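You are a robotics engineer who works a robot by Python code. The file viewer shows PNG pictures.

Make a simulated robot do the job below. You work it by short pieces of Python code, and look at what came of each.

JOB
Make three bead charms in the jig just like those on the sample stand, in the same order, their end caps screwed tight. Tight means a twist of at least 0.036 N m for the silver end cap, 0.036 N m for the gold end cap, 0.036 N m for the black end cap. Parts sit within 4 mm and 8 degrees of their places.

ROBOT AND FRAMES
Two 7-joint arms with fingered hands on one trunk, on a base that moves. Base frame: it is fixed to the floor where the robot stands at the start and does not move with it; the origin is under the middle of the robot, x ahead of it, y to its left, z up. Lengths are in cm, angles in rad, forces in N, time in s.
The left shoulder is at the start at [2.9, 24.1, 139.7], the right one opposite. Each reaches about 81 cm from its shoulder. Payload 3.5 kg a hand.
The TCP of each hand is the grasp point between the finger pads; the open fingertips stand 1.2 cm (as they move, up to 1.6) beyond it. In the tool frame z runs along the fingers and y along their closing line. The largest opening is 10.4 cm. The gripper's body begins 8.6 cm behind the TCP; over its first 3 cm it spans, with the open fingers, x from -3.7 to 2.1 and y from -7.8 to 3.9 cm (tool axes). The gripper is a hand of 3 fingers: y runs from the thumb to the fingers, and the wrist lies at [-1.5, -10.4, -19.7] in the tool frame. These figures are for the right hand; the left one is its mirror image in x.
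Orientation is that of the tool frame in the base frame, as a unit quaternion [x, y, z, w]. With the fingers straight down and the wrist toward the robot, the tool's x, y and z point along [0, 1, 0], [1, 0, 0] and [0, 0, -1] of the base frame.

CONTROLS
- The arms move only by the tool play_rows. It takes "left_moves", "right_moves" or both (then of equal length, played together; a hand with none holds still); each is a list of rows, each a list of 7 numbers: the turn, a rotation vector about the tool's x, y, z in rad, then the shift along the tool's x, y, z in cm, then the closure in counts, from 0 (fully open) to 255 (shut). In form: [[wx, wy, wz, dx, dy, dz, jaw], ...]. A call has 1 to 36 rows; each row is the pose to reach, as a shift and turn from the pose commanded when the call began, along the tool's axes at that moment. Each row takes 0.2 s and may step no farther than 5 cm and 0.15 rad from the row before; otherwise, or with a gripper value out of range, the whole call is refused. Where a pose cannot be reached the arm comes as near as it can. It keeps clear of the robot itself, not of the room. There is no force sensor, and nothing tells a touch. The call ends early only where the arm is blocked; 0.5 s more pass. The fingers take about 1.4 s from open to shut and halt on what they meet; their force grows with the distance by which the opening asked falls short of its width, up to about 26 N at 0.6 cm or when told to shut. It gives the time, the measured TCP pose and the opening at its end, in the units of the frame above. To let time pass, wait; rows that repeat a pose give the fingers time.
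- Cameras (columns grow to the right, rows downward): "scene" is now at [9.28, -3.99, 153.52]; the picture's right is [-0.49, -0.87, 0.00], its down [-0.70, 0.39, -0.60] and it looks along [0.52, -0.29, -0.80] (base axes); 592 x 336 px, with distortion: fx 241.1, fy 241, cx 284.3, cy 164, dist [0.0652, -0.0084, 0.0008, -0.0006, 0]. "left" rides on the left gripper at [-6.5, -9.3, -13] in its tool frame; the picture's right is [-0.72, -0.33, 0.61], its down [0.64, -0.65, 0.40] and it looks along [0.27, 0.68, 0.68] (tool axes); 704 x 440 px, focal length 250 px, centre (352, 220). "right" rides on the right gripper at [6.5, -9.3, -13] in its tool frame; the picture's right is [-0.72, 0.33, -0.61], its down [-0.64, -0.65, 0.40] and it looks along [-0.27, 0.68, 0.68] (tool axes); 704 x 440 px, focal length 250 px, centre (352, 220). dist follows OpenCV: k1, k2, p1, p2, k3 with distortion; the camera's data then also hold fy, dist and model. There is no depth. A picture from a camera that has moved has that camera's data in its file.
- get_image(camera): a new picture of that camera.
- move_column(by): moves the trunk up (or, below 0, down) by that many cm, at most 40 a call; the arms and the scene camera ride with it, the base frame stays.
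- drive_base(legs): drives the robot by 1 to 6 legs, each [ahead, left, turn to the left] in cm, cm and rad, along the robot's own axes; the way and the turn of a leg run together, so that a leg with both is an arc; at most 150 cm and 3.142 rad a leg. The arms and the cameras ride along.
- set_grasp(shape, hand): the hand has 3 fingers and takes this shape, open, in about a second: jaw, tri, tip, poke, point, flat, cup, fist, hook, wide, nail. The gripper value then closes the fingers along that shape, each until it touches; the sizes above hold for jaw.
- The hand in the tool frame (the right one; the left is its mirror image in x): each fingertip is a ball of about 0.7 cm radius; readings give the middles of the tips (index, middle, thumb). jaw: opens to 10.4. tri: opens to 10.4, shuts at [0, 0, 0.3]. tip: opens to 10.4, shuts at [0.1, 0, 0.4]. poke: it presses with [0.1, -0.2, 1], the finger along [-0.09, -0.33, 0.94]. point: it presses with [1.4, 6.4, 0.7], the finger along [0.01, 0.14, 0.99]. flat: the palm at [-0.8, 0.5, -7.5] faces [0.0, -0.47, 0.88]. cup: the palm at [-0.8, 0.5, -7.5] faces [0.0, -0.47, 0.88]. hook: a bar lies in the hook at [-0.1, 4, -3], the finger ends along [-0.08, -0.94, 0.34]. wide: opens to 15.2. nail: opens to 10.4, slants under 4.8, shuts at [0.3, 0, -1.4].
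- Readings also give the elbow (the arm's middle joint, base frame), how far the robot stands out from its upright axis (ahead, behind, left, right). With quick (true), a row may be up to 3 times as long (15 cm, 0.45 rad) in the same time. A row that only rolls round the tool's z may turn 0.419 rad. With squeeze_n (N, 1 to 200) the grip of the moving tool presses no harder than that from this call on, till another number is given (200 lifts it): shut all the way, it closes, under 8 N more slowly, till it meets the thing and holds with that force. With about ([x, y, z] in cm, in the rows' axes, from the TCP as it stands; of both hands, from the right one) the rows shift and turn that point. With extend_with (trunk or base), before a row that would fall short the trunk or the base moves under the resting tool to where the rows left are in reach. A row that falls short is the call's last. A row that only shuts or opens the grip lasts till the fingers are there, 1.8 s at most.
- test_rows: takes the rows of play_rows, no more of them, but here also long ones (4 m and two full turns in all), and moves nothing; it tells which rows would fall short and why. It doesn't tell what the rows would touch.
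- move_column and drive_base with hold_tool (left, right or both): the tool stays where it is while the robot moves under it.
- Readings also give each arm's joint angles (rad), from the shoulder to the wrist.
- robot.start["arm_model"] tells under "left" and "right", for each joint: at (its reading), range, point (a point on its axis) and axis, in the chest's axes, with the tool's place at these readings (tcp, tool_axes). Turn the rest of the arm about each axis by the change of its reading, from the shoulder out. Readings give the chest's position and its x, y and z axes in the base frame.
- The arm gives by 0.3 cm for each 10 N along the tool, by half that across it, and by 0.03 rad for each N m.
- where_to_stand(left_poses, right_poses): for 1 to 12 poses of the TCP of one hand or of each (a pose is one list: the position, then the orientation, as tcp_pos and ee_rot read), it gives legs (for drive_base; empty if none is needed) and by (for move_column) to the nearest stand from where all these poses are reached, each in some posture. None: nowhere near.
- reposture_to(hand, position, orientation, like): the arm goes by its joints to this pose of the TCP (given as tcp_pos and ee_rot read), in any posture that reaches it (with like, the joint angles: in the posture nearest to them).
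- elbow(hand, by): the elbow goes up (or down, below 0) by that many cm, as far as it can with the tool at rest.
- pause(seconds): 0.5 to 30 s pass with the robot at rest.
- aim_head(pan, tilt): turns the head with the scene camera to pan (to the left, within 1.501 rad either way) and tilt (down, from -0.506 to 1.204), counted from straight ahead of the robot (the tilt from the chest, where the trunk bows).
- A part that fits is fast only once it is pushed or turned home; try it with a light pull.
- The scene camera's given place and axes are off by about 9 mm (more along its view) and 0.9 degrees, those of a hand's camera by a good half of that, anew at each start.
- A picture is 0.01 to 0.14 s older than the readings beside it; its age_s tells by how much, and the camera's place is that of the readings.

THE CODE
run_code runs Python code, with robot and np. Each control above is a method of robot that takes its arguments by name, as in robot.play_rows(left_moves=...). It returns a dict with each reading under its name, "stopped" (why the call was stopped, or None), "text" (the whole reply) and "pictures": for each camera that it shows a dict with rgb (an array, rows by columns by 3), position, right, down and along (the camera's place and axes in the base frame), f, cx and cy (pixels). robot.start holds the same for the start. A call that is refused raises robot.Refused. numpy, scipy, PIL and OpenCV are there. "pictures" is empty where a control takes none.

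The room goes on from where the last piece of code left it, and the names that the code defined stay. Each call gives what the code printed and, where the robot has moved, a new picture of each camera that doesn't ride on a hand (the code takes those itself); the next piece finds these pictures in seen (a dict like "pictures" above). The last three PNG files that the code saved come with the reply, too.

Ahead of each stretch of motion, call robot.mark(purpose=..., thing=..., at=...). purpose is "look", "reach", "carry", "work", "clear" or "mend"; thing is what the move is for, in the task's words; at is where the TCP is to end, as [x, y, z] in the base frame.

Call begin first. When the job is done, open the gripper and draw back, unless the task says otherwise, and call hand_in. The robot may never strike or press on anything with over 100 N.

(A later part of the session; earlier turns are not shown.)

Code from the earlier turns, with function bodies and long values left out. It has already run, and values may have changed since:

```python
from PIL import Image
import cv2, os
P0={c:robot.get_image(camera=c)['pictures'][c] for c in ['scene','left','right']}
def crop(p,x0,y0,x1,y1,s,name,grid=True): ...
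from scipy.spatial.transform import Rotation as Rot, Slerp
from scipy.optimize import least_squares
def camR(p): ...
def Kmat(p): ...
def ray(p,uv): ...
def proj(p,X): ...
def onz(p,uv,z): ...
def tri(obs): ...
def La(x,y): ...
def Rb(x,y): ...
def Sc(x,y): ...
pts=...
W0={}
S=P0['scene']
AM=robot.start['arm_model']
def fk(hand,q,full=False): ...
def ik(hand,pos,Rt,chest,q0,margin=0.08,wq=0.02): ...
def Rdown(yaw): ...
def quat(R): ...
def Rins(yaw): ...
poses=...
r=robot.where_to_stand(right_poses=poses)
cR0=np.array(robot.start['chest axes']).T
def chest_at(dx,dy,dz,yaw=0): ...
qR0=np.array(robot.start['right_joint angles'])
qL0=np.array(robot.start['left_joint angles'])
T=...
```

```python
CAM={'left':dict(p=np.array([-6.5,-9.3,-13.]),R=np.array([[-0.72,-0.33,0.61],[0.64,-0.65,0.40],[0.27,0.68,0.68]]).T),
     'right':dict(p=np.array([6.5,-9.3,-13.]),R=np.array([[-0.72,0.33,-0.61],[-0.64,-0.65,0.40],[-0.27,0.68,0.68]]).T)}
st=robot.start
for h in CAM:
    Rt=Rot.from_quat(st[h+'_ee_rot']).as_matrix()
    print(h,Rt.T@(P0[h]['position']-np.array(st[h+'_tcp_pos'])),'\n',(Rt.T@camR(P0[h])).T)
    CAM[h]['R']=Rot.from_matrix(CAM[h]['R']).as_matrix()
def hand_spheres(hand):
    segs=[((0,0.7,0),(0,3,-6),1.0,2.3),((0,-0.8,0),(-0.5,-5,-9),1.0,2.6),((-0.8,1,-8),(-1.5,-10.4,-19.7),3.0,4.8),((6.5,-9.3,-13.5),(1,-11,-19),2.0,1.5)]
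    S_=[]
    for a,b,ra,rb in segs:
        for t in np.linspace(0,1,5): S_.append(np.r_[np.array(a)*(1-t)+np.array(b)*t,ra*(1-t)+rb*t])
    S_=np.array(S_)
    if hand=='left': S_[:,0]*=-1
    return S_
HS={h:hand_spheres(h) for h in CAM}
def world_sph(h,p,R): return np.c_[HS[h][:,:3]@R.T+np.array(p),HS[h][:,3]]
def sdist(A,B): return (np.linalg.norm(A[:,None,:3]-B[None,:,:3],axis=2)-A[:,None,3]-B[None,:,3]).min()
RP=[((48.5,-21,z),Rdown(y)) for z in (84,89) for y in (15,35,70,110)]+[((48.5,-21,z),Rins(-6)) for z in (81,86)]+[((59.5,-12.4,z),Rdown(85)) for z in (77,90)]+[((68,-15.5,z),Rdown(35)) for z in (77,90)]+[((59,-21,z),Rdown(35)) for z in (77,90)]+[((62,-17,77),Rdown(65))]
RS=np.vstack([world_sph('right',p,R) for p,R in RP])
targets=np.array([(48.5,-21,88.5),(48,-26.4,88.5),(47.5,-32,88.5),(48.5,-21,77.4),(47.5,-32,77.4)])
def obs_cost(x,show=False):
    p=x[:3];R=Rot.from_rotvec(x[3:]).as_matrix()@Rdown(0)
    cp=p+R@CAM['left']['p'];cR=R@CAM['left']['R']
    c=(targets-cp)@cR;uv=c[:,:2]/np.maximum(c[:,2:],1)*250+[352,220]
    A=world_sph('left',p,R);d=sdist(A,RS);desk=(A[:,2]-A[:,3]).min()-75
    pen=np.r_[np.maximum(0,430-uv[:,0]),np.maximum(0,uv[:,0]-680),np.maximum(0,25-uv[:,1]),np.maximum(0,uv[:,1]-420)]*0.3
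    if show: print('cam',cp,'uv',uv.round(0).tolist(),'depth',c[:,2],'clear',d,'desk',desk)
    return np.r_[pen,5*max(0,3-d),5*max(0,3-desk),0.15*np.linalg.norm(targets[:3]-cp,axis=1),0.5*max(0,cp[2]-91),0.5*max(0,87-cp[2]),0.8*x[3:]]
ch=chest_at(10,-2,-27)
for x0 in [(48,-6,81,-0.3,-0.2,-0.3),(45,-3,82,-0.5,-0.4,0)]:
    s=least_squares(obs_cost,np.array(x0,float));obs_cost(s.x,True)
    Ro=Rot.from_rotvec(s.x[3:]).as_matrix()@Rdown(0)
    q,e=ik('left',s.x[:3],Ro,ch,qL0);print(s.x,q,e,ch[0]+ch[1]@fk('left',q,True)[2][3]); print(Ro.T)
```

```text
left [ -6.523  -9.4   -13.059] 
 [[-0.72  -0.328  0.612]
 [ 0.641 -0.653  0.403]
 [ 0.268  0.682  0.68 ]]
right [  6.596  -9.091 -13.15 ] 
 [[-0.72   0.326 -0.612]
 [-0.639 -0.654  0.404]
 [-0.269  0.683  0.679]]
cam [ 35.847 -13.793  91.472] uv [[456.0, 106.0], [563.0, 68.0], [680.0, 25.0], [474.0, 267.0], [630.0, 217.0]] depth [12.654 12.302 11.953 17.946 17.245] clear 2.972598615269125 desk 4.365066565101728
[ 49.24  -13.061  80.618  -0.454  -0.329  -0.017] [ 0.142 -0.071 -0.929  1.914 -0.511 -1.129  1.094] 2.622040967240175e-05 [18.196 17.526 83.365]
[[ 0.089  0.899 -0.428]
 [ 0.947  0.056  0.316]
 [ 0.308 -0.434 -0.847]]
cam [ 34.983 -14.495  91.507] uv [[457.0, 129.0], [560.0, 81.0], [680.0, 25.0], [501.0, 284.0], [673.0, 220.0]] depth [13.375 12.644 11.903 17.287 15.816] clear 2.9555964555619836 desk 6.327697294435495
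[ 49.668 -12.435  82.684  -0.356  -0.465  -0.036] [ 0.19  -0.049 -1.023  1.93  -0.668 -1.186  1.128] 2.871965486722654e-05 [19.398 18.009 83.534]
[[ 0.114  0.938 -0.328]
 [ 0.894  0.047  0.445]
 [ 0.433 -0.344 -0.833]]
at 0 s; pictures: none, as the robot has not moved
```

```python
def obs_cost(x,show=False):
    p=x[:3];R=Rot.from_rotvec(x[3:]).as_matrix()@Rdown(0)
    cp=p+R@CAM['left']['p'];cR=R@CAM['left']['R']
    c=(targets-cp)@cR;uv=c[:,:2]/np.maximum(c[:,2:],1)*250+[352,220]
    A=world_sph('left',p,R);d=sdist(A,RS);desk=(A[:,2]-A[:,3]).min()-75
    pen=np.r_[np.maximum(0,425-uv[:,0]),np.maximum(0,uv[:,0]-675),np.maximum(0,25-uv[:,1]),np.maximum(0,uv[:,1]-420)]*0.3
    if show: print('cam',cp,'uv',uv.round(0).tolist(),'depth',c[:,2],'clear',d,'desk',desk)
    return np.r_[pen,5*max(0,4-d),5*max(0,4-desk),0.15*np.linalg.norm(targets[:3]-cp,axis=1),0.7*max(0,cp[2]-89),0.5*max(0,87-cp[2]),0.8*x[3:]]
s=least_squares(obs_cost,np.array((48,-6,81,-0.3,-0.2,-0.3)));obs_cost(s.x,True)
OBS_p=s.x[:3];OBS_R=Rot.from_rotvec(s.x[3:]).as_matrix()@Rdown(0);print(OBS_p,OBS_R.T,ik('left',OBS_p,OBS_R,ch,qL0))
for z in (94,97,100): print(z,ik('right',(49.3,-31.5,z),Rdown(18),chest_at(0,0,-27),qR0))

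LOG=[];PICS=[]
cmd={};jaw={'left':0,'right':0};last=robot.start
def meas(h,r=None):
    r=r or last; return np.array(r[h+'_tcp_pos'],float),Rot.from_quat(r[h+'_ee_rot']).as_matrix()
def sync(h): cmd[h]=meas(h)
for h in CAM: sync(h)
def note(r,tag=''):
    global last; last=r; LOG.append((tag,{k:v for k,v in r.items() if k not in('pictures','text')},{h:(cmd[h][0].copy(),cmd[h][1].copy()) for h in cmd}))
    if r.get('stopped'): print('STOPPED',r['stopped'])
    return r
def to_rows(h,poses):
    p0,R0=cmd[h]
    return [[float(v) for v in np.r_[Rot.from_matrix(R0.T@R).as_rotvec(),R0.T@(np.array(p)-p0),j]] for p,R,j in poses]
def seg(p0,R0,j0,p1,R1,j1,n=None,vmax=4.0,wmax=0.13,ease=True):
    p0=np.array(p0,float);p1=np.array(p1,float);rv=Rot.from_matrix(R1@R0.T).as_rotvec()
    need=max(np.linalg.norm(p1-p0)/vmax,np.linalg.norm(rv)/wmax)
    if n is None: n=max(1,int(np.ceil(need+(1 if ease and need>1 else 0))))
    w=np.ones(n)
    if ease and n>2: w[0]=w[-1]=0.5
    s_=np.cumsum(w)/w.sum()
    return [(p0+(p1-p0)*t,Rot.from_rotvec(rv*t).as_matrix()@R0,j0+(j1-j0)*t) for t in s_]
def play(tag='',**kw):
    hs={h:kw.pop(h) for h in ('left','right') if h in kw}
    r=robot.play_rows(**{h+'_moves':to_rows(h,P) for h,P in hs.items()},**kw)
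    for h,P in hs.items(): cmd[h]=(np.array(P[-1][0],float),P[-1][1]);jaw[h]=P[-1][2]
    note(r,tag)
    for h in hs:
        p,R=meas(h);print(tag,h,'t',r['t'],'pos',p,'err',p-cmd[h][0],'roterr',Rot.from_matrix(R@cmd[h][1].T).as_rotvec(),'gap',r[h+'_finger_gap'],'q',r[h+'_joint angles'])
    return r
def test(**kw):
    r=robot.test_rows(**{h+'_moves':to_rows(h,P) for h,P in kw.items()});print(r['text']);return r
def snap(tag,cams=('left','right')):
    out={}
    for c in cams:
        r=robot.get_image(camera=c);p=dict(r['pictures'][c]);p.update(tag=tag,cam=c,read={k:v for k,v in last.items() if k not in('pictures','text')},cmd={h:(cmd[h][0].copy(),cmd[h][1].copy()) for h in cmd},idx=len(PICS))
        PICS.append(p);out[c]=p
    return out
for c in P0: P0[c]=dict(P0[c]);P0[c].update(tag='start',cam=c,read={k:v for k,v in last.items() if k not in('pictures','text')},cmd={h:(cmd[h][0].copy(),cmd[h][1].copy()) for h in cmd},idx=len(PICS));PICS.append(P0[c])
def cnt(gap): return float(np.clip(255*(1-gap/10.4),0,255))
PL=seg(*cmd['left'],0,OBS_p+[-10,2,27],OBS_R,250,n=8)
PR=seg(*cmd['right'],0,(49.3,-31.5,100),Rdown(18),cnt(1.4),n=8)
test(left=PL,right=PR)
```

```text
cam [ 36.292 -12.524  89.901] uv [[467.0, 108.0], [569.0, 67.0], [675.0, 25.0], [500.0, 282.0], [659.0, 220.0]] depth [12.546 12.483 12.435 16.358 16.247] clear 3.9567225014703205 desk 4.765060077903669
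[ 51.149 -12.69   81.126] [[ 0.21   0.891 -0.401]
 [ 0.892 -0.008  0.451]
 [ 0.399 -0.453 -0.797]] (array([ 0.164, -0.003, -0.929,  1.889, -0.541, -0.952,  1.097]), np.float64(3.48646434833199e-05))
94 (array([-0.892,  2.044,  0.769,  1.886,  1.477, -0.7  ,  0.504]), np.float64(0.00011122136628251517))
97 (array([-0.663,  2.15 ,  0.536,  1.878,  1.659, -0.621,  0.446]), np.float64(0.00022860792766134154))
100 (array([-0.655,  2.114,  0.641,  1.859,  1.702, -0.74 ,  0.399]), np.float64(0.0006877436764578529))
every row is in reach
left fingertips at the last pose, as now bent (base frame): [[46.4, -11.4, 110.7], [46.9, -10.0, 110.0], [36.0, -10.8, 105.3]]
right fingertips at the last pose, as now bent (base frame): [[54.7, -29.2, 99.7], [55.4, -30.8, 99.6], [43.8, -33.3, 99.8]]
at 0 s; pictures: scene
```

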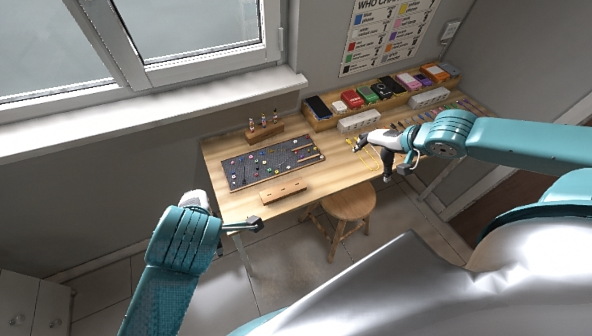

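```python
robot.mark(purpose='reach',thing='silver pin',at=[59.3,-33.5,84])
r=note(robot.set_grasp(shape='nail',hand='right'),'nail');print(r['text'])
PL=seg(*cmd['left'],0,OBS_p+[-10,2,27],OBS_R,250,n=8)
PR=seg(*cmd['right'],0,(49.3,-31.5,111.5),Rdown(18),cnt(1.6),n=8)
r=play('pre',left=PL,right=PR);print(r['text'])
p=snap('pre')
Image.fromarray(p['left']['rgb']).resize((1408,880),Image.BICUBIC).save('a.png')
Image.fromarray(p['right']['rgb']).resize((1408,880),Image.BICUBIC).save('b.png')
```

```text
t: 0.9
left_tcp_pos: [34.56, -1.41, 103.93]
left_ee_rot: [0.707, 0.707, 0.001, -0.001]
left_finger_gap: 10.38
left_shape: jaw
left_fingertips: [[-0.57, 5.82, 0.3], [1.09, 5.89, 0.44], [0.01, -5.9, 0.24]]
left_joint angles: [0.19, -0.063, -0.892, 2.014, -0.412, -1.728, 0.752]
left_elbow: [9.78, 19.88, 110.7]
right_tcp_pos: [32.22, -44.86, 100.44]
right_ee_rot: [0.706, 0.708, 0.0, 0.0]
right_finger_gap: 10.32
right_shape: nail
right_fingertips: [[0.13, 5.78, 0.31], [-0.83, -0.31, -4.26], [0.01, -5.87, 0.24]]
right_joint angles: [-0.873, 1.215, 0.361, 2.044, 0.721, -0.611, 0.588]
right_elbow: [-2.62, -52.59, 131.92]
trunk travel left (down, up): [-49.2, 26.2]
robot x, y, heading: [-0.13, 0.13, -0.003]
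stands out: [42.2, 24.0, 30.2, 59.6]
chest position: [0.88, -0.02, 139.93]
chest axes: [[0.9997, 0.0, -0.0249], [0.0, 1.0, 0.0], [0.0249, 0.0, 0.9997]]
head pan, tilt: [-0.511, 0.929]
pre left t 3.2 pos [ 41.18 -10.72 107.85] err [ 0.031 -0.03  -0.276] roterr [-0.002  0.    -0.004] gap 0.8 q [0.227, 0.033, -0.984, 1.883, -0.529, -0.988, 1.173]
pre right t 3.2 pos [ 49.57 -31.63 111.5 ] err [ 0.27 -0.13  0.  ] roterr [-0.004 -0.002 -0.003] gap 1.97 q [0.59, 0.929, -0.492, 1.829, 0.946, -1.218, 0.211]
t: 3.2
left_tcp_pos: [41.18, -10.72, 107.85]
left_ee_rot: [0.711, 0.627, -0.002, 0.319]
left_finger_gap: 0.8
left_shape: jaw
left_fingertips: [[-0.63, 0.76, 0.35], [1.08, 0.86, 0.4], [-0.04, -1.55, 0.34]]
left_joint angles: [0.227, 0.033, -0.984, 1.883, -0.529, -0.988, 1.173]
left_elbow: [10.39, 22.86, 110.47]
right_tcp_pos: [49.57, -31.63, 111.5]
right_ee_rot: [0.589, 0.808, -0.001, 0.002]
right_finger_gap: 1.97
right_shape: nail
right_fingertips: [[0.25, 1.63, -1.44], [-0.84, -0.38, -4.66], [0.2, -1.82, -1.41]]
right_joint angles: [0.59, 0.929, -0.492, 1.829, 0.946, -1.218, 0.211]
right_elbow: [15.32, -47.16, 124.52]
left joints allow a turn about the tool's z of: [3.491, -0.175]
right joints allow a turn about the tool's z of: [2.967, -2.269]
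trunk travel left (down, up): [-49.2, 26.2]
robot x, y, heading: [-0.13, 0.13, -0.003]
stands out: [55.2, 24.0, 30.7, 55.1]
chest position: [0.82, 0.02, 139.71]
chest axes: [[0.9997, 0.0, -0.0249], [0.0, 1.0, 0.0], [0.0249, 0.0, 0.9997]]
head pan, tilt: [-0.511, 0.929]
at 3 s; pictures: scene, a.png, b.png
```

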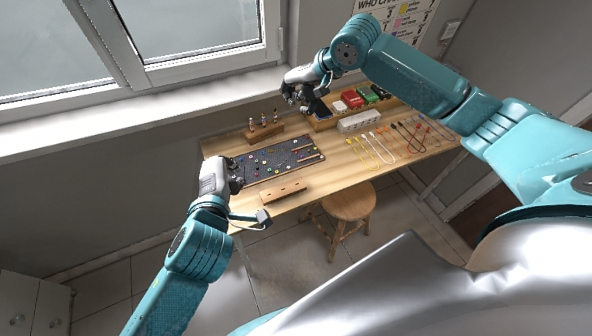

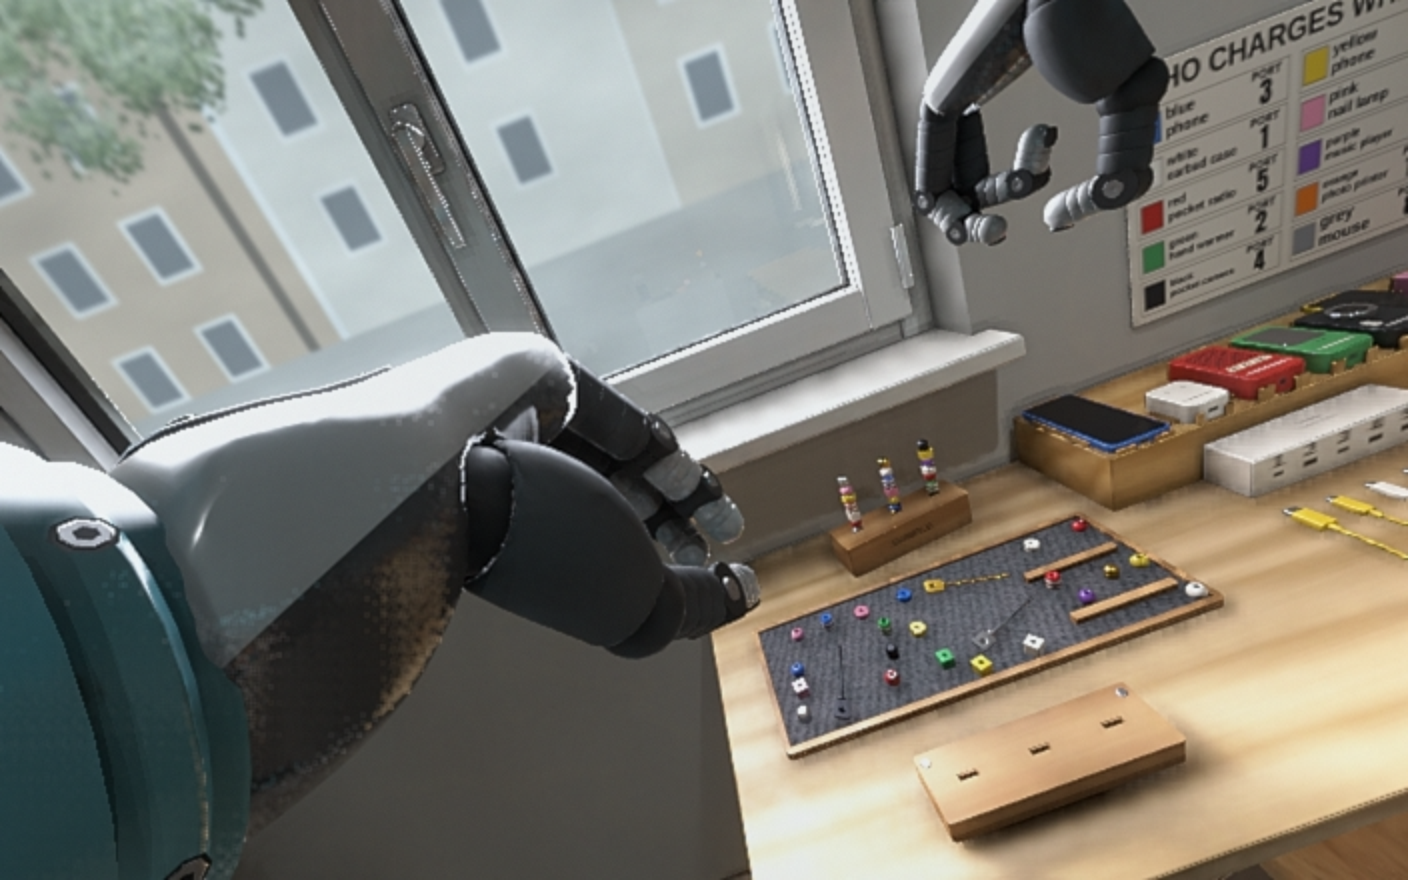

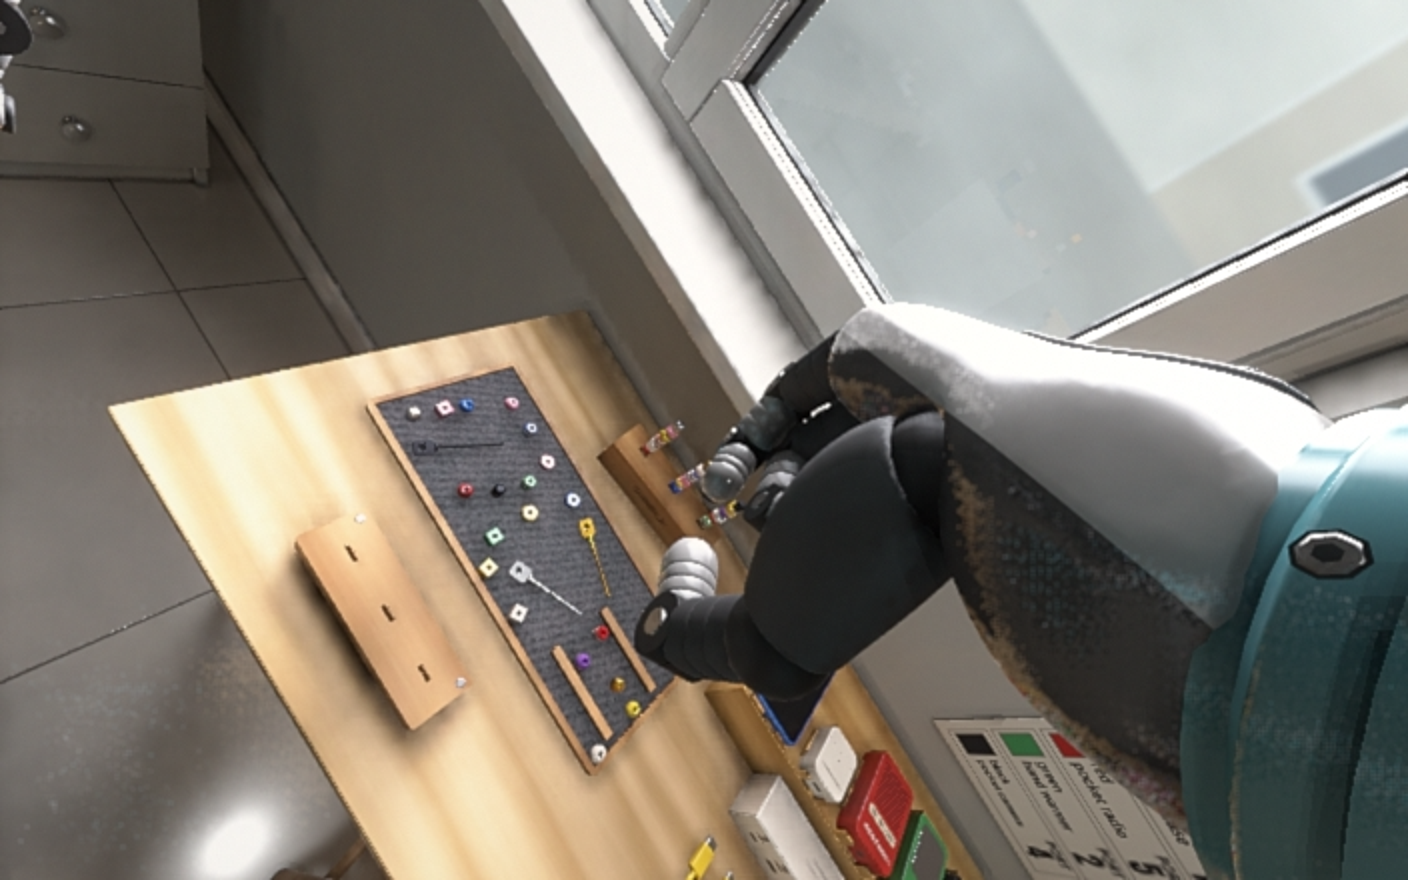

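```python
crop(p['left'],450,50,590,135,10,'a.png')
crop(p['left'],370,210,620,425,6,'b.png')
crop(p['right'],140,175,360,395,6,'c.png')
for c in p: print(c,p[c]['position'],camR(p[c]).T)
```

```text
left [ 26.23 -10.55 116.86] [[-0.202 -0.917 -0.345]
 [-0.287  0.392 -0.874]
 [ 0.936 -0.077 -0.342]]
right [ 38.59 -28.02 124.48] [[ 0.53  -0.581  0.617]
 [-0.423 -0.812 -0.401]
 [ 0.735 -0.049 -0.677]]
at 3 s; pictures: a.png, b.png, c.png
```

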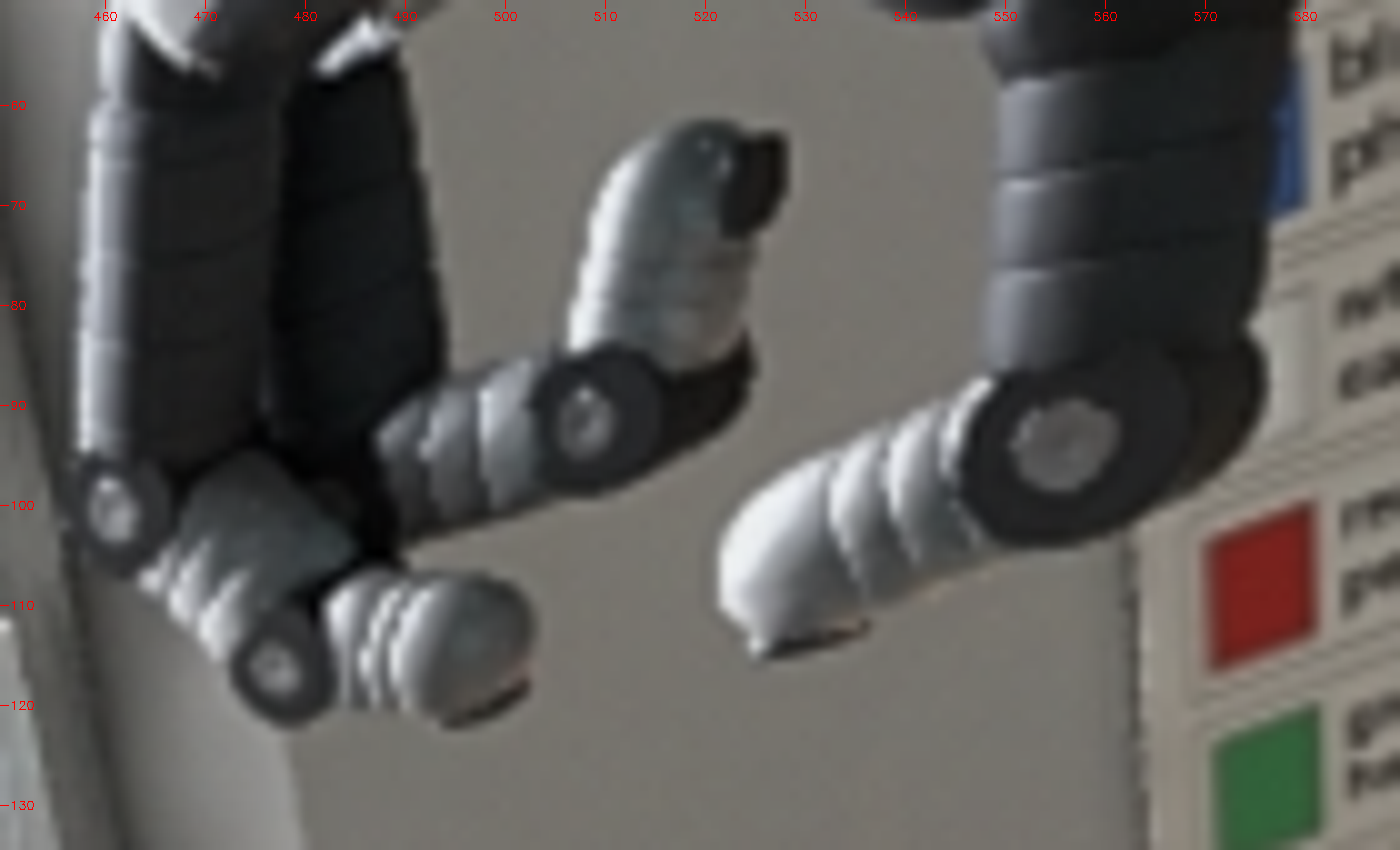

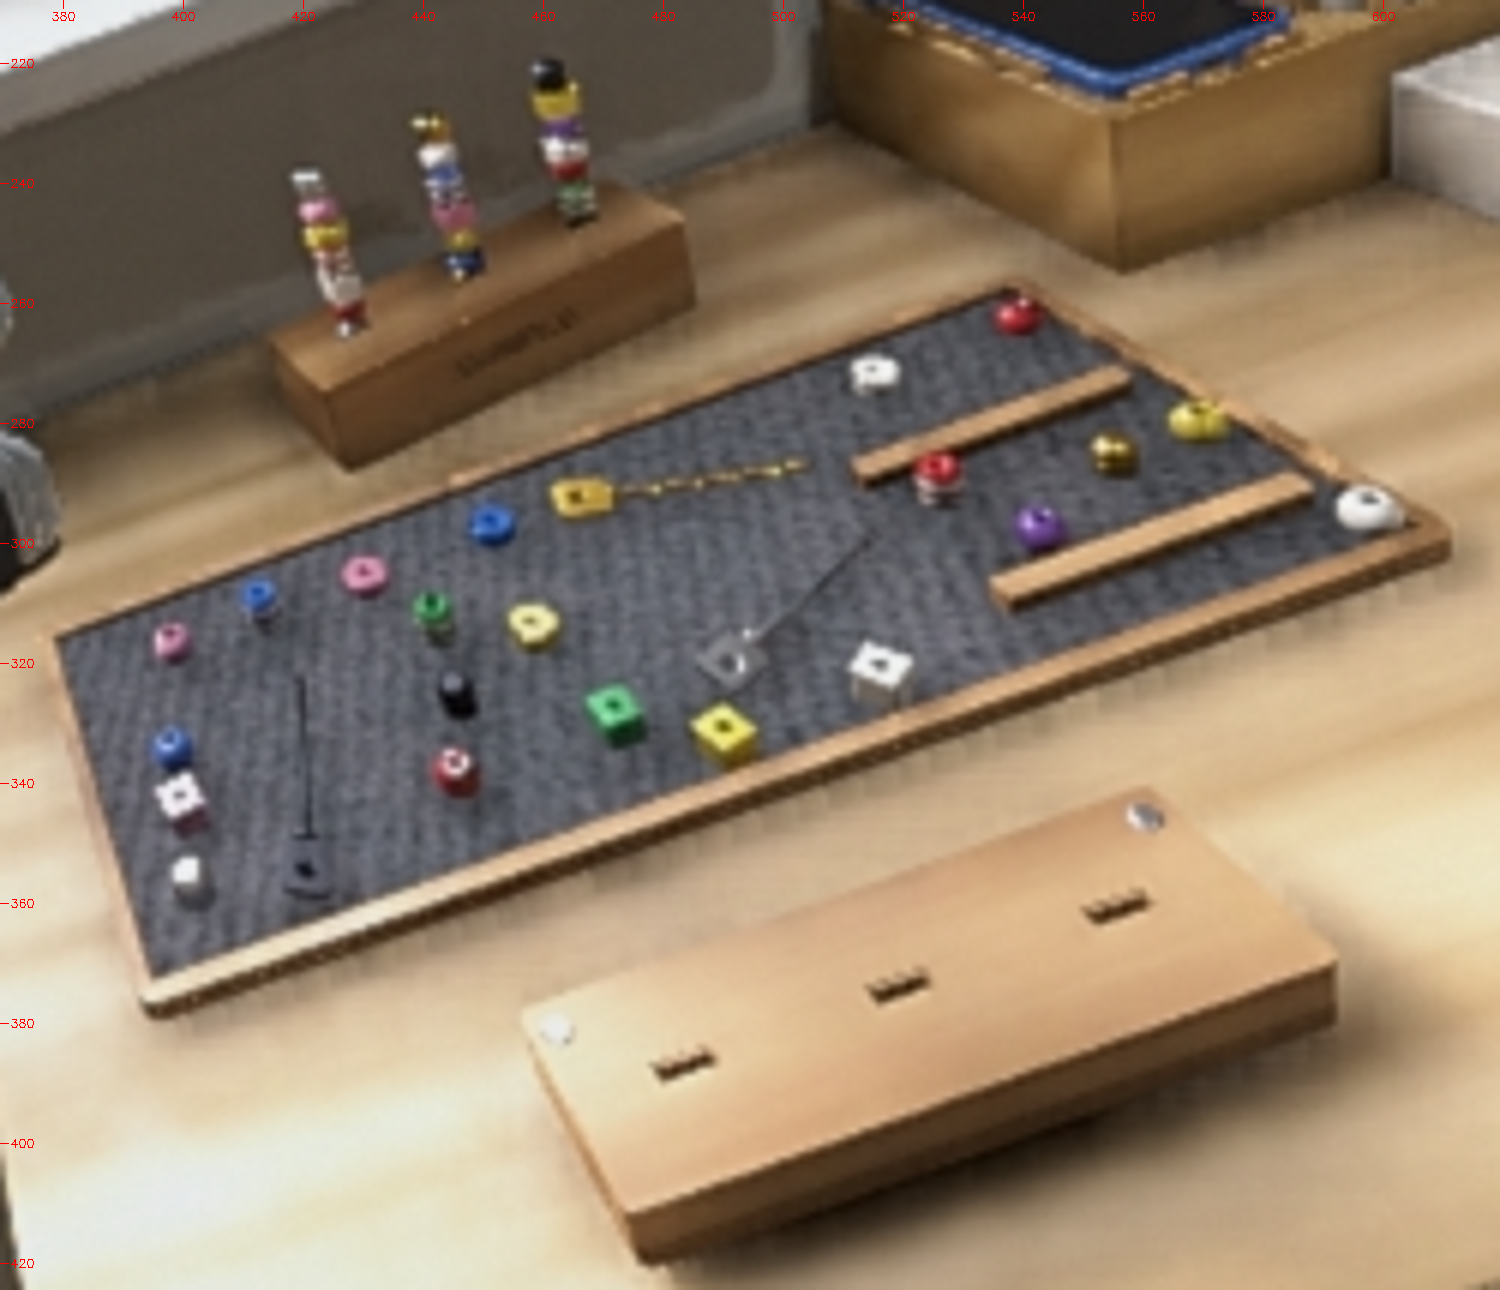

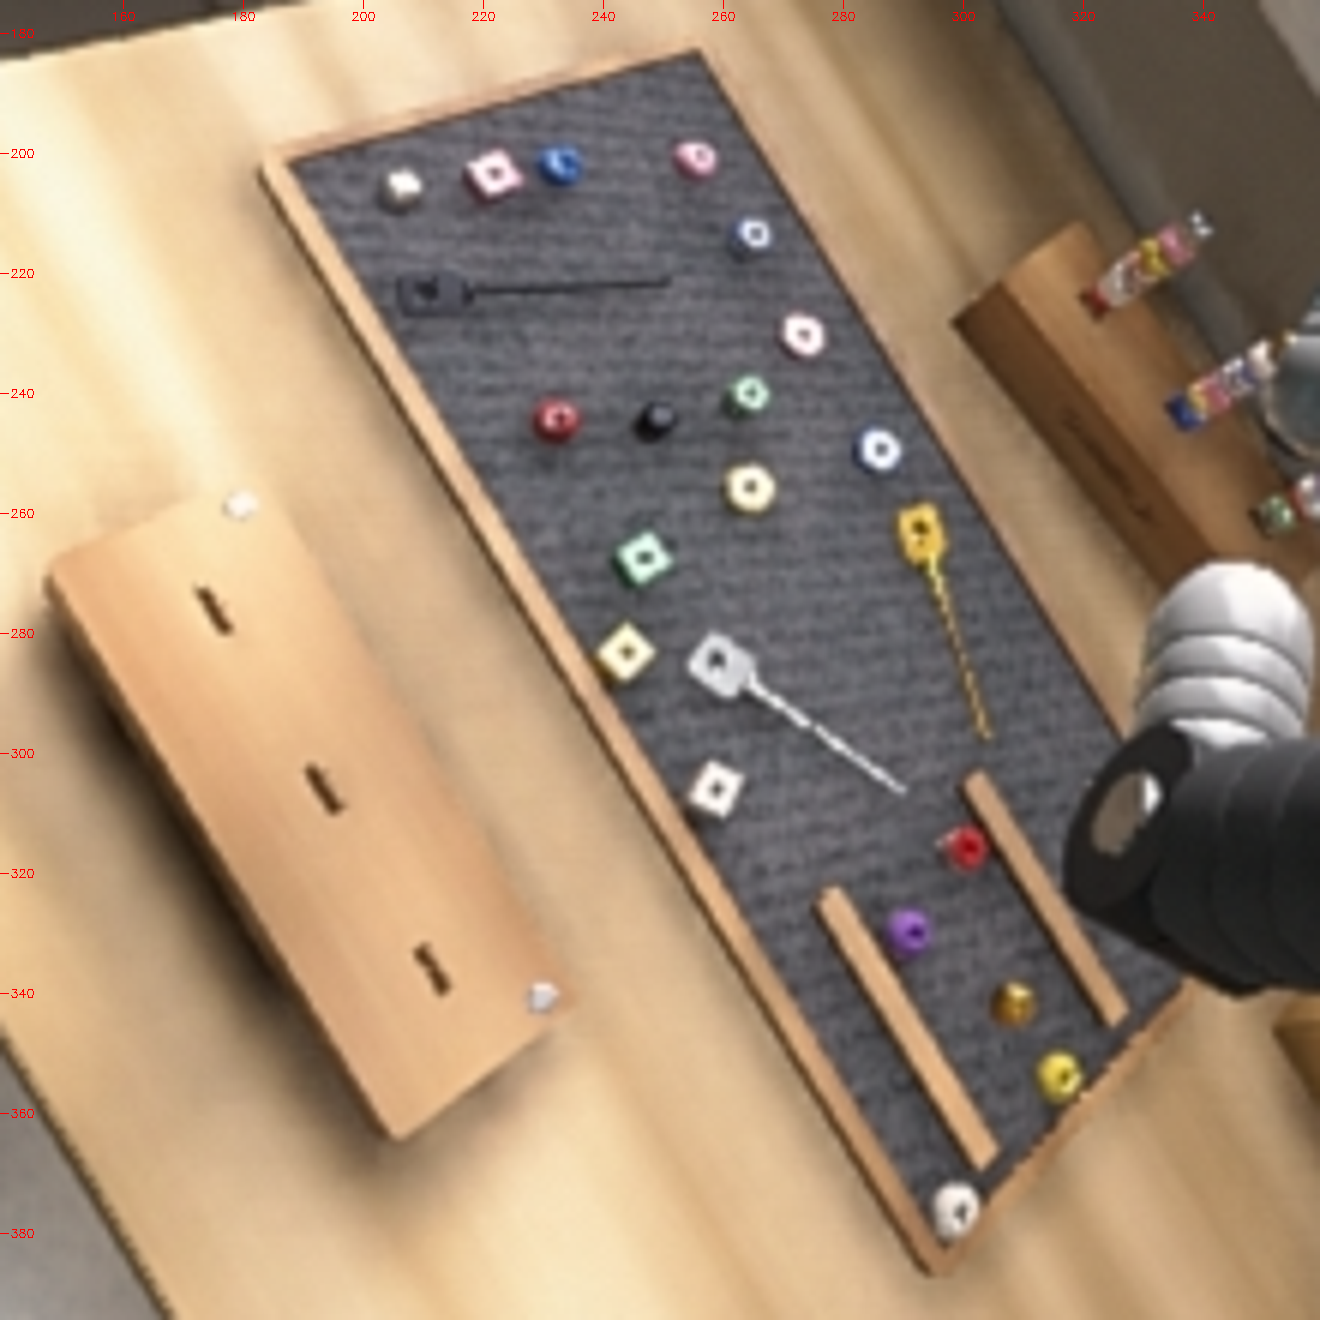

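```python
OB={}  # name -> list of (picture index, uv, sigma)
def add(idx,d,f=lambda x,y:(x,y),sig=0.4):
    for k,v in d.items():
        if v is not None: OB.setdefault(k,{})[idx]=(np.array(f(*v),float),sig)
def mk(x0,y0,s): return lambda x,y:(x0+x/s-.5,y0+y/s-.5)
good=['slot1','slot2','slot3','screwL','screwR','pinkcube','greencube','yellowcube','whitecube','pinkdisc','yellowdisc','bluedisc','whitedisc','blackeye','silvereye','goldeye','blacktip','silvertip','goldtip']
print([(q['idx'],q['cam'],q['tag']) for q in PICS])
for k in good:
    a,b,c=pts[k];add(1,{k:a});add(2,{k:b});add(0,{k:c})
add(3,dict(slot1=(685,1064),slot2=(898,986),slot3=(1118,906),screwL=(556,1029),screwR=(1145,816),pinkcube=(180,796),greencube=(613,705),yellowcube=(723,726),whitecube=(880,664),pinkdisc=(364,572),yellowdisc=(532,622),bluedisc=(492,522),whitedisc=(874,370),blackeye=(305,870),silvereye=(730,662),goldeye=(575,497),blacktip=(300,678),silvertip=(877,535),goldtip=(808,464)),mk(370,210,6))
add(4,dict(slot1=(214,611),slot2=(325,789),slot3=(432,969),screwL=(240,505),screwR=(542,996),pinkcube=(495,173),greencube=(645,557),yellowcube=(627,652),whitecube=(717,789),pinkdisc=(804,334),yellowdisc=(751,486),bluedisc=(881,449),blackeye=(428,290),silvereye=(717,660),goldeye=(921,528),blacktip=(671,281),silvertip=(905,792),goldtip=(988,742)),mk(140,175,6))
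MOUNT={c:np.zeros(6) for c in ('left','right','scene')}
VIEW={}
def apply(p,*ds):
    R=camR(p);R=Rot.from_matrix(R).as_matrix();t=np.array(p['position'],float)
    for d in ds:
        t=t+R@d[:3];R=R@Rot.from_rotvec(d[3:]).as_matrix()
    q=dict(p);q.update(position=t,right=R[:,0],down=R[:,1],along=R[:,2]);return q
def cal(p):
    if isinstance(p,int): p=PICS[p]
    return apply(p,VIEW.get(p['idx'],np.zeros(6)),MOUNT[p['cam']])
W={}
def bundle(show=True,levels=(('slot1','slot2','slot3'),('screwL','screwR'),('pinkcube','greencube','yellowcube','whitecube'),('pinkdisc','yellowdisc','bluedisc','whitedisc'))):
    names=[k for k in OB if len(OB[k])>=2];ids=sorted({i for k in names for i in OB[k]});cs=list(MOUNT)
    for k in names:
        if k not in W: W[k]=tri([(cal(i),uv) for i,(uv,s) in OB[k].items()])[0]
    x0=np.r_[np.ravel([MOUNT[c] for c in cs]),np.ravel([VIEW.get(i,np.zeros(6)) for i in ids]),np.ravel([W[k] for k in names])]
    per={i:([j for j,k in enumerate(names) if i in OB[k]],np.array([OB[k][i][0] for k in names if i in OB[k]]),np.array([OB[k][i][1] for k in names if i in OB[k]])) for i in ids}
    def un(x): return x[:18].reshape(3,6),x[18:18+6*len(ids)].reshape(-1,6),x[18+6*len(ids):].reshape(-1,3)
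    def f(x):
        M,V,X=un(x);res=[(M/np.array([[.35]*3+[.006]*3]*2+[[.6]*3+[.01]*3])).ravel(),(V/np.array([.08]*3+[.002]*3)).ravel()]
        for n,i in enumerate(ids):
            q=apply(PICS[i],V[n],M[cs.index(PICS[i]['cam'])]);j,uv,s=per[i]
            res.append(((np.atleast_2d(proj(q,X[j]))-uv)/s[:,None]).ravel())
        for L in levels:
            z=np.array([X[names.index(k),2] for k in L if k in names])
            if len(z): res.append((z-z.mean())/0.02)
        return np.concatenate(res)
    s=least_squares(f,x0,loss='soft_l1',f_scale=2,x_scale='jac');M,V,X=un(s.x)
    for c,m in zip(cs,M): MOUNT[c]=m
    for i,v in zip(ids,V): VIEW[i]=v
    for k,v in zip(names,X): W[k]=v
    C=np.linalg.inv(s.jac.T@s.jac);sM,sV,sX=un(np.sqrt(np.diag(C)))
    if show:
        print('cost',2*s.cost,len(s.fun)-len(x0))
        for n,c in enumerate(cs): print(c,MOUNT[c][:3],MOUNT[c][3:]*1000,'+-',sM[n,:3],sM[n,3:]*1000)
        for i in ids: print('view',i,PICS[i]['cam'],VIEW[i][:3],VIEW[i][3:]*1000)
        for n,k in enumerate(names): print(k,W[k],sX[n],[(i,round(float(np.linalg.norm(proj(cal(i),W[k])-uv)),1)) for i,(uv,s_) in OB[k].items()])
bundle()
```

```text
[(0, 'scene', 'start'), (1, 'left', 'start'), (2, 'right', 'start'), (3, 'left', 'pre'), (4, 'right', 'pre')]
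cost 45.743613303171315 138
left [-0.28  -0.237 -0.407] [-1.746 -6.529 -7.3  ] +- [0.25  0.195 0.219] [4.073 3.662 3.462]
right [ 0.162  0.093 -0.01 ] [-2.721 -0.051  6.095] +- [0.276 0.269 0.232] [3.968 4.266 3.415]
scene [ 0.274 -0.026  0.752] [-5.156  8.356 -3.075] +- [0.486 0.466 0.463] [5.715 5.79  5.156]
view 0 scene [ 0.005 -0.     0.011] [-0.2    0.31  -0.122]
view 1 left [-0.019 -0.03   0.022] [-0.277 -1.121 -1.381]
view 2 right [-0.003  0.021 -0.031] [-0.398 -0.447  0.285]
view 3 left [ 0.006  0.018 -0.041] [0.084 0.445 0.619]
view 4 right [ 0.011 -0.016  0.031] [0.101 0.441 0.32 ]
slot1 [ 49.02  -21.073  77.48 ] [0.369 0.265 0.438] [(1, 0.1), (2, 0.2), (0, 0.4), (3, 0.1), (4, 0.2)]
slot2 [ 48.519 -26.495  77.479] [0.369 0.281 0.438] [(1, 0.2), (2, 0.1), (0, 0.2), (3, 0.2), (4, 0.3)]
slot3 [ 47.973 -31.957  77.482] [0.369 0.306 0.437] [(1, 0.2), (2, 0.1), (0, 0.2), (3, 0.2), (4, 0.3)]
screwL [ 50.942 -18.922  77.492] [0.381 0.265 0.442] [(1, 0.5), (2, 0.3), (0, 0.1), (3, 0.4), (4, 0.2)]
screwR [ 49.469 -34.399  77.498] [0.382 0.322 0.442] [(1, 0.2), (2, 0.2), (0, 0.1), (3, 0.1), (4, 0.2)]
pinkcube [ 62.581 -13.101  77.045] [0.471 0.281 0.46 ] [(1, 0.2), (2, 0.2), (0, 0.1), (3, 0.2), (4, 0.2)]
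greencube [ 58.893 -26.203  77.047] [0.446 0.296 0.46 ] [(1, 0.2), (2, 0.2), (0, 0.2), (3, 0.0), (4, 0.0)]
yellowcube [ 56.741 -28.263  77.044] [0.43  0.301 0.46 ] [(1, 0.1), (2, 0.2), (0, 0.1), (3, 0.1), (4, 0.1)]
whitecube [ 56.397 -33.214  77.045] [0.431 0.325 0.46 ] [(1, 0.1), (2, 0.2), (0, 0.1), (3, 0.0), (4, 0.1)]
pinkdisc [ 68.39  -22.789  76.662] [0.528 0.302 0.483] [(1, 0.1), (2, 0.2), (0, 0.3), (3, 0.2), (4, 0.1)]
yellowdisc [ 63.279 -26.225  76.664] [0.483 0.303 0.482] [(1, 0.1), (2, 0.1), (0, 0.1), (3, 0.1), (4, 0.1)]
bluedisc [ 68.034 -27.711  76.662] [0.529 0.318 0.483] [(1, 0.1), (2, 0.2), (0, 0.3), (3, 0.3), (4, 0.3)]
whitedisc [ 66.939 -42.674  76.663] [0.539 0.408 0.483] [(1, 0.1), (2, 0.1), (0, 0.1), (3, 0.3)]
blackeye [ 58.745 -15.572  76.497] [0.448 0.274 0.479] [(1, 0.4), (2, 0.1), (0, 0.1), (3, 0.3), (4, 0.3)]
silvereye [ 58.974 -30.204  76.477] [0.453 0.314 0.474] [(1, 0.2), (2, 0.3), (3, 0.1), (4, 0.3)]
goldeye [ 67.612 -30.858  76.468] [0.533 0.332 0.498] [(1, 0.3), (2, 0.3), (0, 0.7), (3, 0.0), (4, 0.1)]
blacktip [ 65.755 -18.769  76.114] [0.513 0.29  0.498] [(1, 0.2), (2, 0.3), (0, 0.2), (3, 0.2), (4, 0.1)]
silvertip [ 61.409 -37.6    76.028] [0.481 0.36  0.489] [(1, 0.3), (2, 0.6), (3, 0.8), (4, 0.6)]
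goldtip [ 65.008 -38.195  75.967] [0.517 0.371 0.503] [(1, 0.4), (2, 0.3), (3, 0.2), (4, 0.5)]
at 3 s; pictures: none, as the robot has not moved
```

```python
r=note(robot.move_column(by=-27),'column');print(r['text'])
for h in CAM: sync(h)
p=snap('low',('left','right','scene'))
Image.fromarray(p['left']['rgb']).resize((1408,880),Image.BICUBIC).save('a.png')
Image.fromarray(p['right']['rgb']).resize((1408,880),Image.BICUBIC).save('b.png')
```

```text
t: 7.0
left_tcp_pos: [41.19, -10.75, 81.3]
left_ee_rot: [0.71, 0.628, -0.002, 0.319]
left_finger_gap: 0.27
left_shape: jaw
left_fingertips: [[-0.63, 0.76, 0.35], [1.08, 0.86, 0.4], [-0.01, -0.88, 0.21]]
left_joint angles: [0.227, 0.037, -1.04, 2.032, -0.667, -1.033, 1.138]
left_elbow: [11.5, 22.51, 82.42]
right_tcp_pos: [49.46, -31.52, 84.58]
right_ee_rot: [0.588, 0.809, -0.001, -0.001]
right_finger_gap: 1.74
right_shape: nail
right_fingertips: [[0.25, 1.63, -1.44], [-0.84, -0.38, -4.66], [0.1, -1.58, -1.46]]
right_joint angles: [0.511, 1.073, -0.335, 2.087, 0.96, -1.197, 0.33]
right_elbow: [16.39, -50.32, 98.69]
trunk travel left (down, up): [-22.2, 53.2]
robot x, y, heading: [-0.13, 0.13, -0.003]
stands out: [55.1, 24.0, 30.6, 57.8]
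chest position: [7.06, -0.06, 112.98]
chest axes: [[0.9802, 0.0, -0.1978], [0.0, 1.0, 0.0], [0.1978, 0.0, 0.9802]]
head pan, tilt: [-0.511, 0.929]
at 7 s; pictures: scene, a.png, b.png
```

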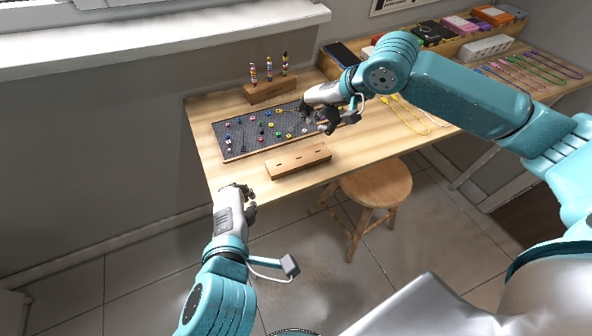

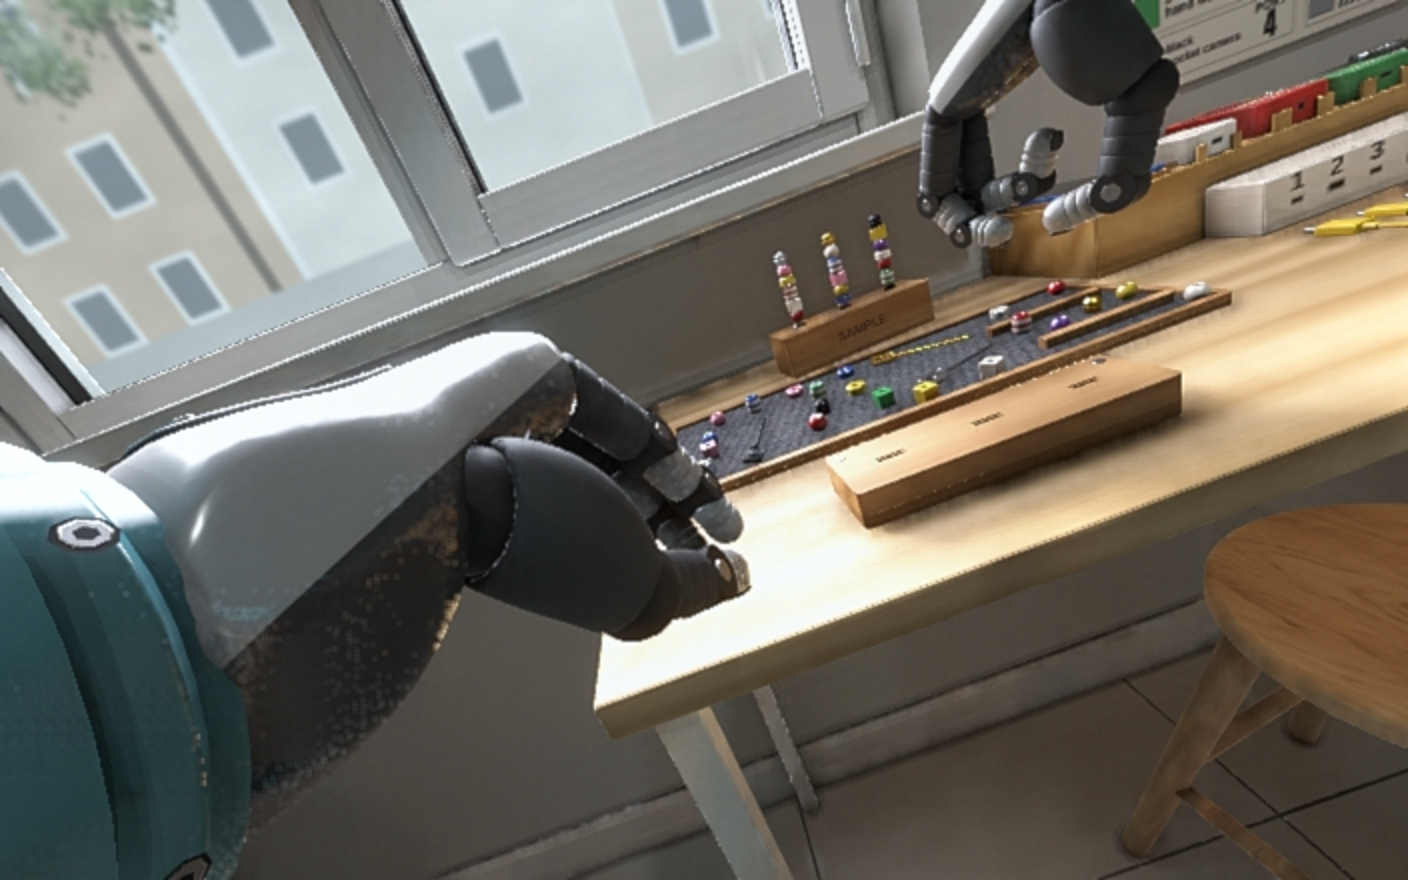

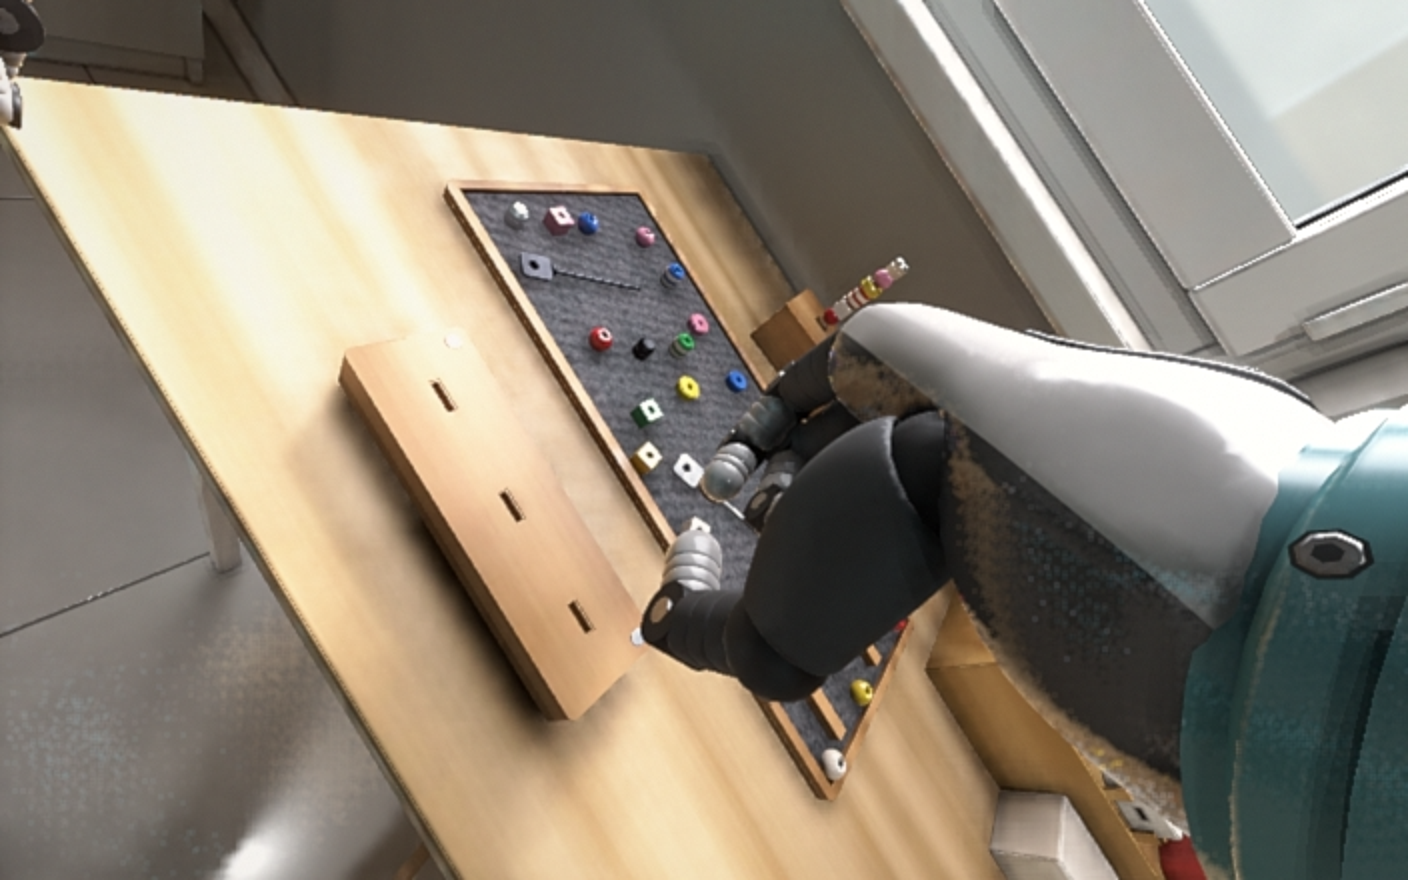

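```python
def chest_now(): return (np.array(last['chest position']),Rot.from_matrix(np.array(last['chest axes']).T).as_matrix())
ch=chest_now();qR=np.array(last['right_joint angles'])
T['red2']=((66.3,-48,77),Rdown(0));T['pinkr']=((69.5,-15.3,77),Rdown(0));T['pinkr45']=((69.5,-15.3,77),Rdown(45));T['red2b']=((66.3,-48,77),Rdown(45));T['wdisc']=((67,-42.7,76),Rdown(80));T['scap']=((60.2,-12.2,77),Rdown(85));T['wround']=((54.3,-47.5,77),Rdown(85))
for k,(pp,R) in T.items():
    q,e=ik('right',pp,R,ch,qR);el=ch[0]+ch[1]@fk('right',q,True)[2][3]
    print('  ',k,q.round(2),round(e,2),el.round(0))
print(ik('left',OBS_p,OBS_R,ch,np.array(last['left_joint angles'])))
crop(p['right'],165,155,335,365,6,'a.png')
crop(p['right'],220,80,390,260,7,'b.png')
crop(p['left'],345,100,625,270,5,'c.png')
```

```text
black [ 1.07  0.42 -0.7   1.1   1.24 -1.22 -0.85] 0.0 [ 32. -35.  96.]
   silver [ 0.75  0.79 -0.5   1.5   0.92 -1.05 -0.02] 0.0 [ 23. -45.  95.]
   gold [ 0.89  0.56 -0.56  1.35  0.36 -1.24  0.71] 0.0 [ 28. -39.  94.]
   ins1 [ 0.28  1.03 -0.98  2.02 -1.65 -0.56  0.79] 0.0 [ 12. -49.  95.]
   ins3 [-0.3   0.83 -0.07  1.9   0.03  0.39 -0.94] 0.0 [  2. -46.  93.]
   pinkr [ 1.17  0.28 -0.95  1.06  0.49 -1.08  0.66] 0.0 [ 34. -30.  97.]
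   pinkr45 [ 1.31  0.28 -1.    0.7   1.31 -0.92 -0.6 ] 0.0 [ 36. -30. 101.]
   red2 [ 1.05  0.69 -0.46  0.81  0.93 -0.94 -0.24] 0.0 [ 29. -42.  99.]
   whiter [ 0.46  1.05 -0.29  1.57  0.97 -0.93  0.17] 0.0 [ 16. -50.  98.]
   c+90 [ 0.95  0.75 -0.57  1.73  1.55 -1.58 -0.89] 0.0 [ 27. -44.  97.]
   c+135 [ 1.28  0.63 -0.94  1.38  1.78 -1.87 -1.61] 0.0 [ 32. -40. 102.]
   c-45 [ 1.56  0.72 -1.55  2.14  0.84 -1.93  2.11] 0.0 [ 33. -42. 108.]
   c-80 [ 0.51 -0.32 -0.2   1.98 -1.07 -1.93  0.99] 4.17 [ 20. -14.  86.]
   red2b [ 1.38  0.61 -0.8   0.2   1.64 -1.11 -1.46] 2.84 [ 34. -40. 105.]
   wdisc [ 1.42  0.52 -0.96  0.2   1.71 -1.31 -1.89] 5.7 [ 35. -37. 105.]
   scap [ 1.16  0.32 -0.81  0.95  1.39 -1.33 -1.15] 0.0 [ 34. -32.  98.]
   wround [ 1.36  0.68 -0.85  0.2   1.64 -1.63 -2.07] 0.63 [ 32. -41. 104.]
(array([ 0.473, -0.062, -0.922,  1.726, -0.493, -0.929,  1.134]), np.float64(1.2062322306221421e-05))
at 7 s; pictures: a.png, b.png, c.png
```

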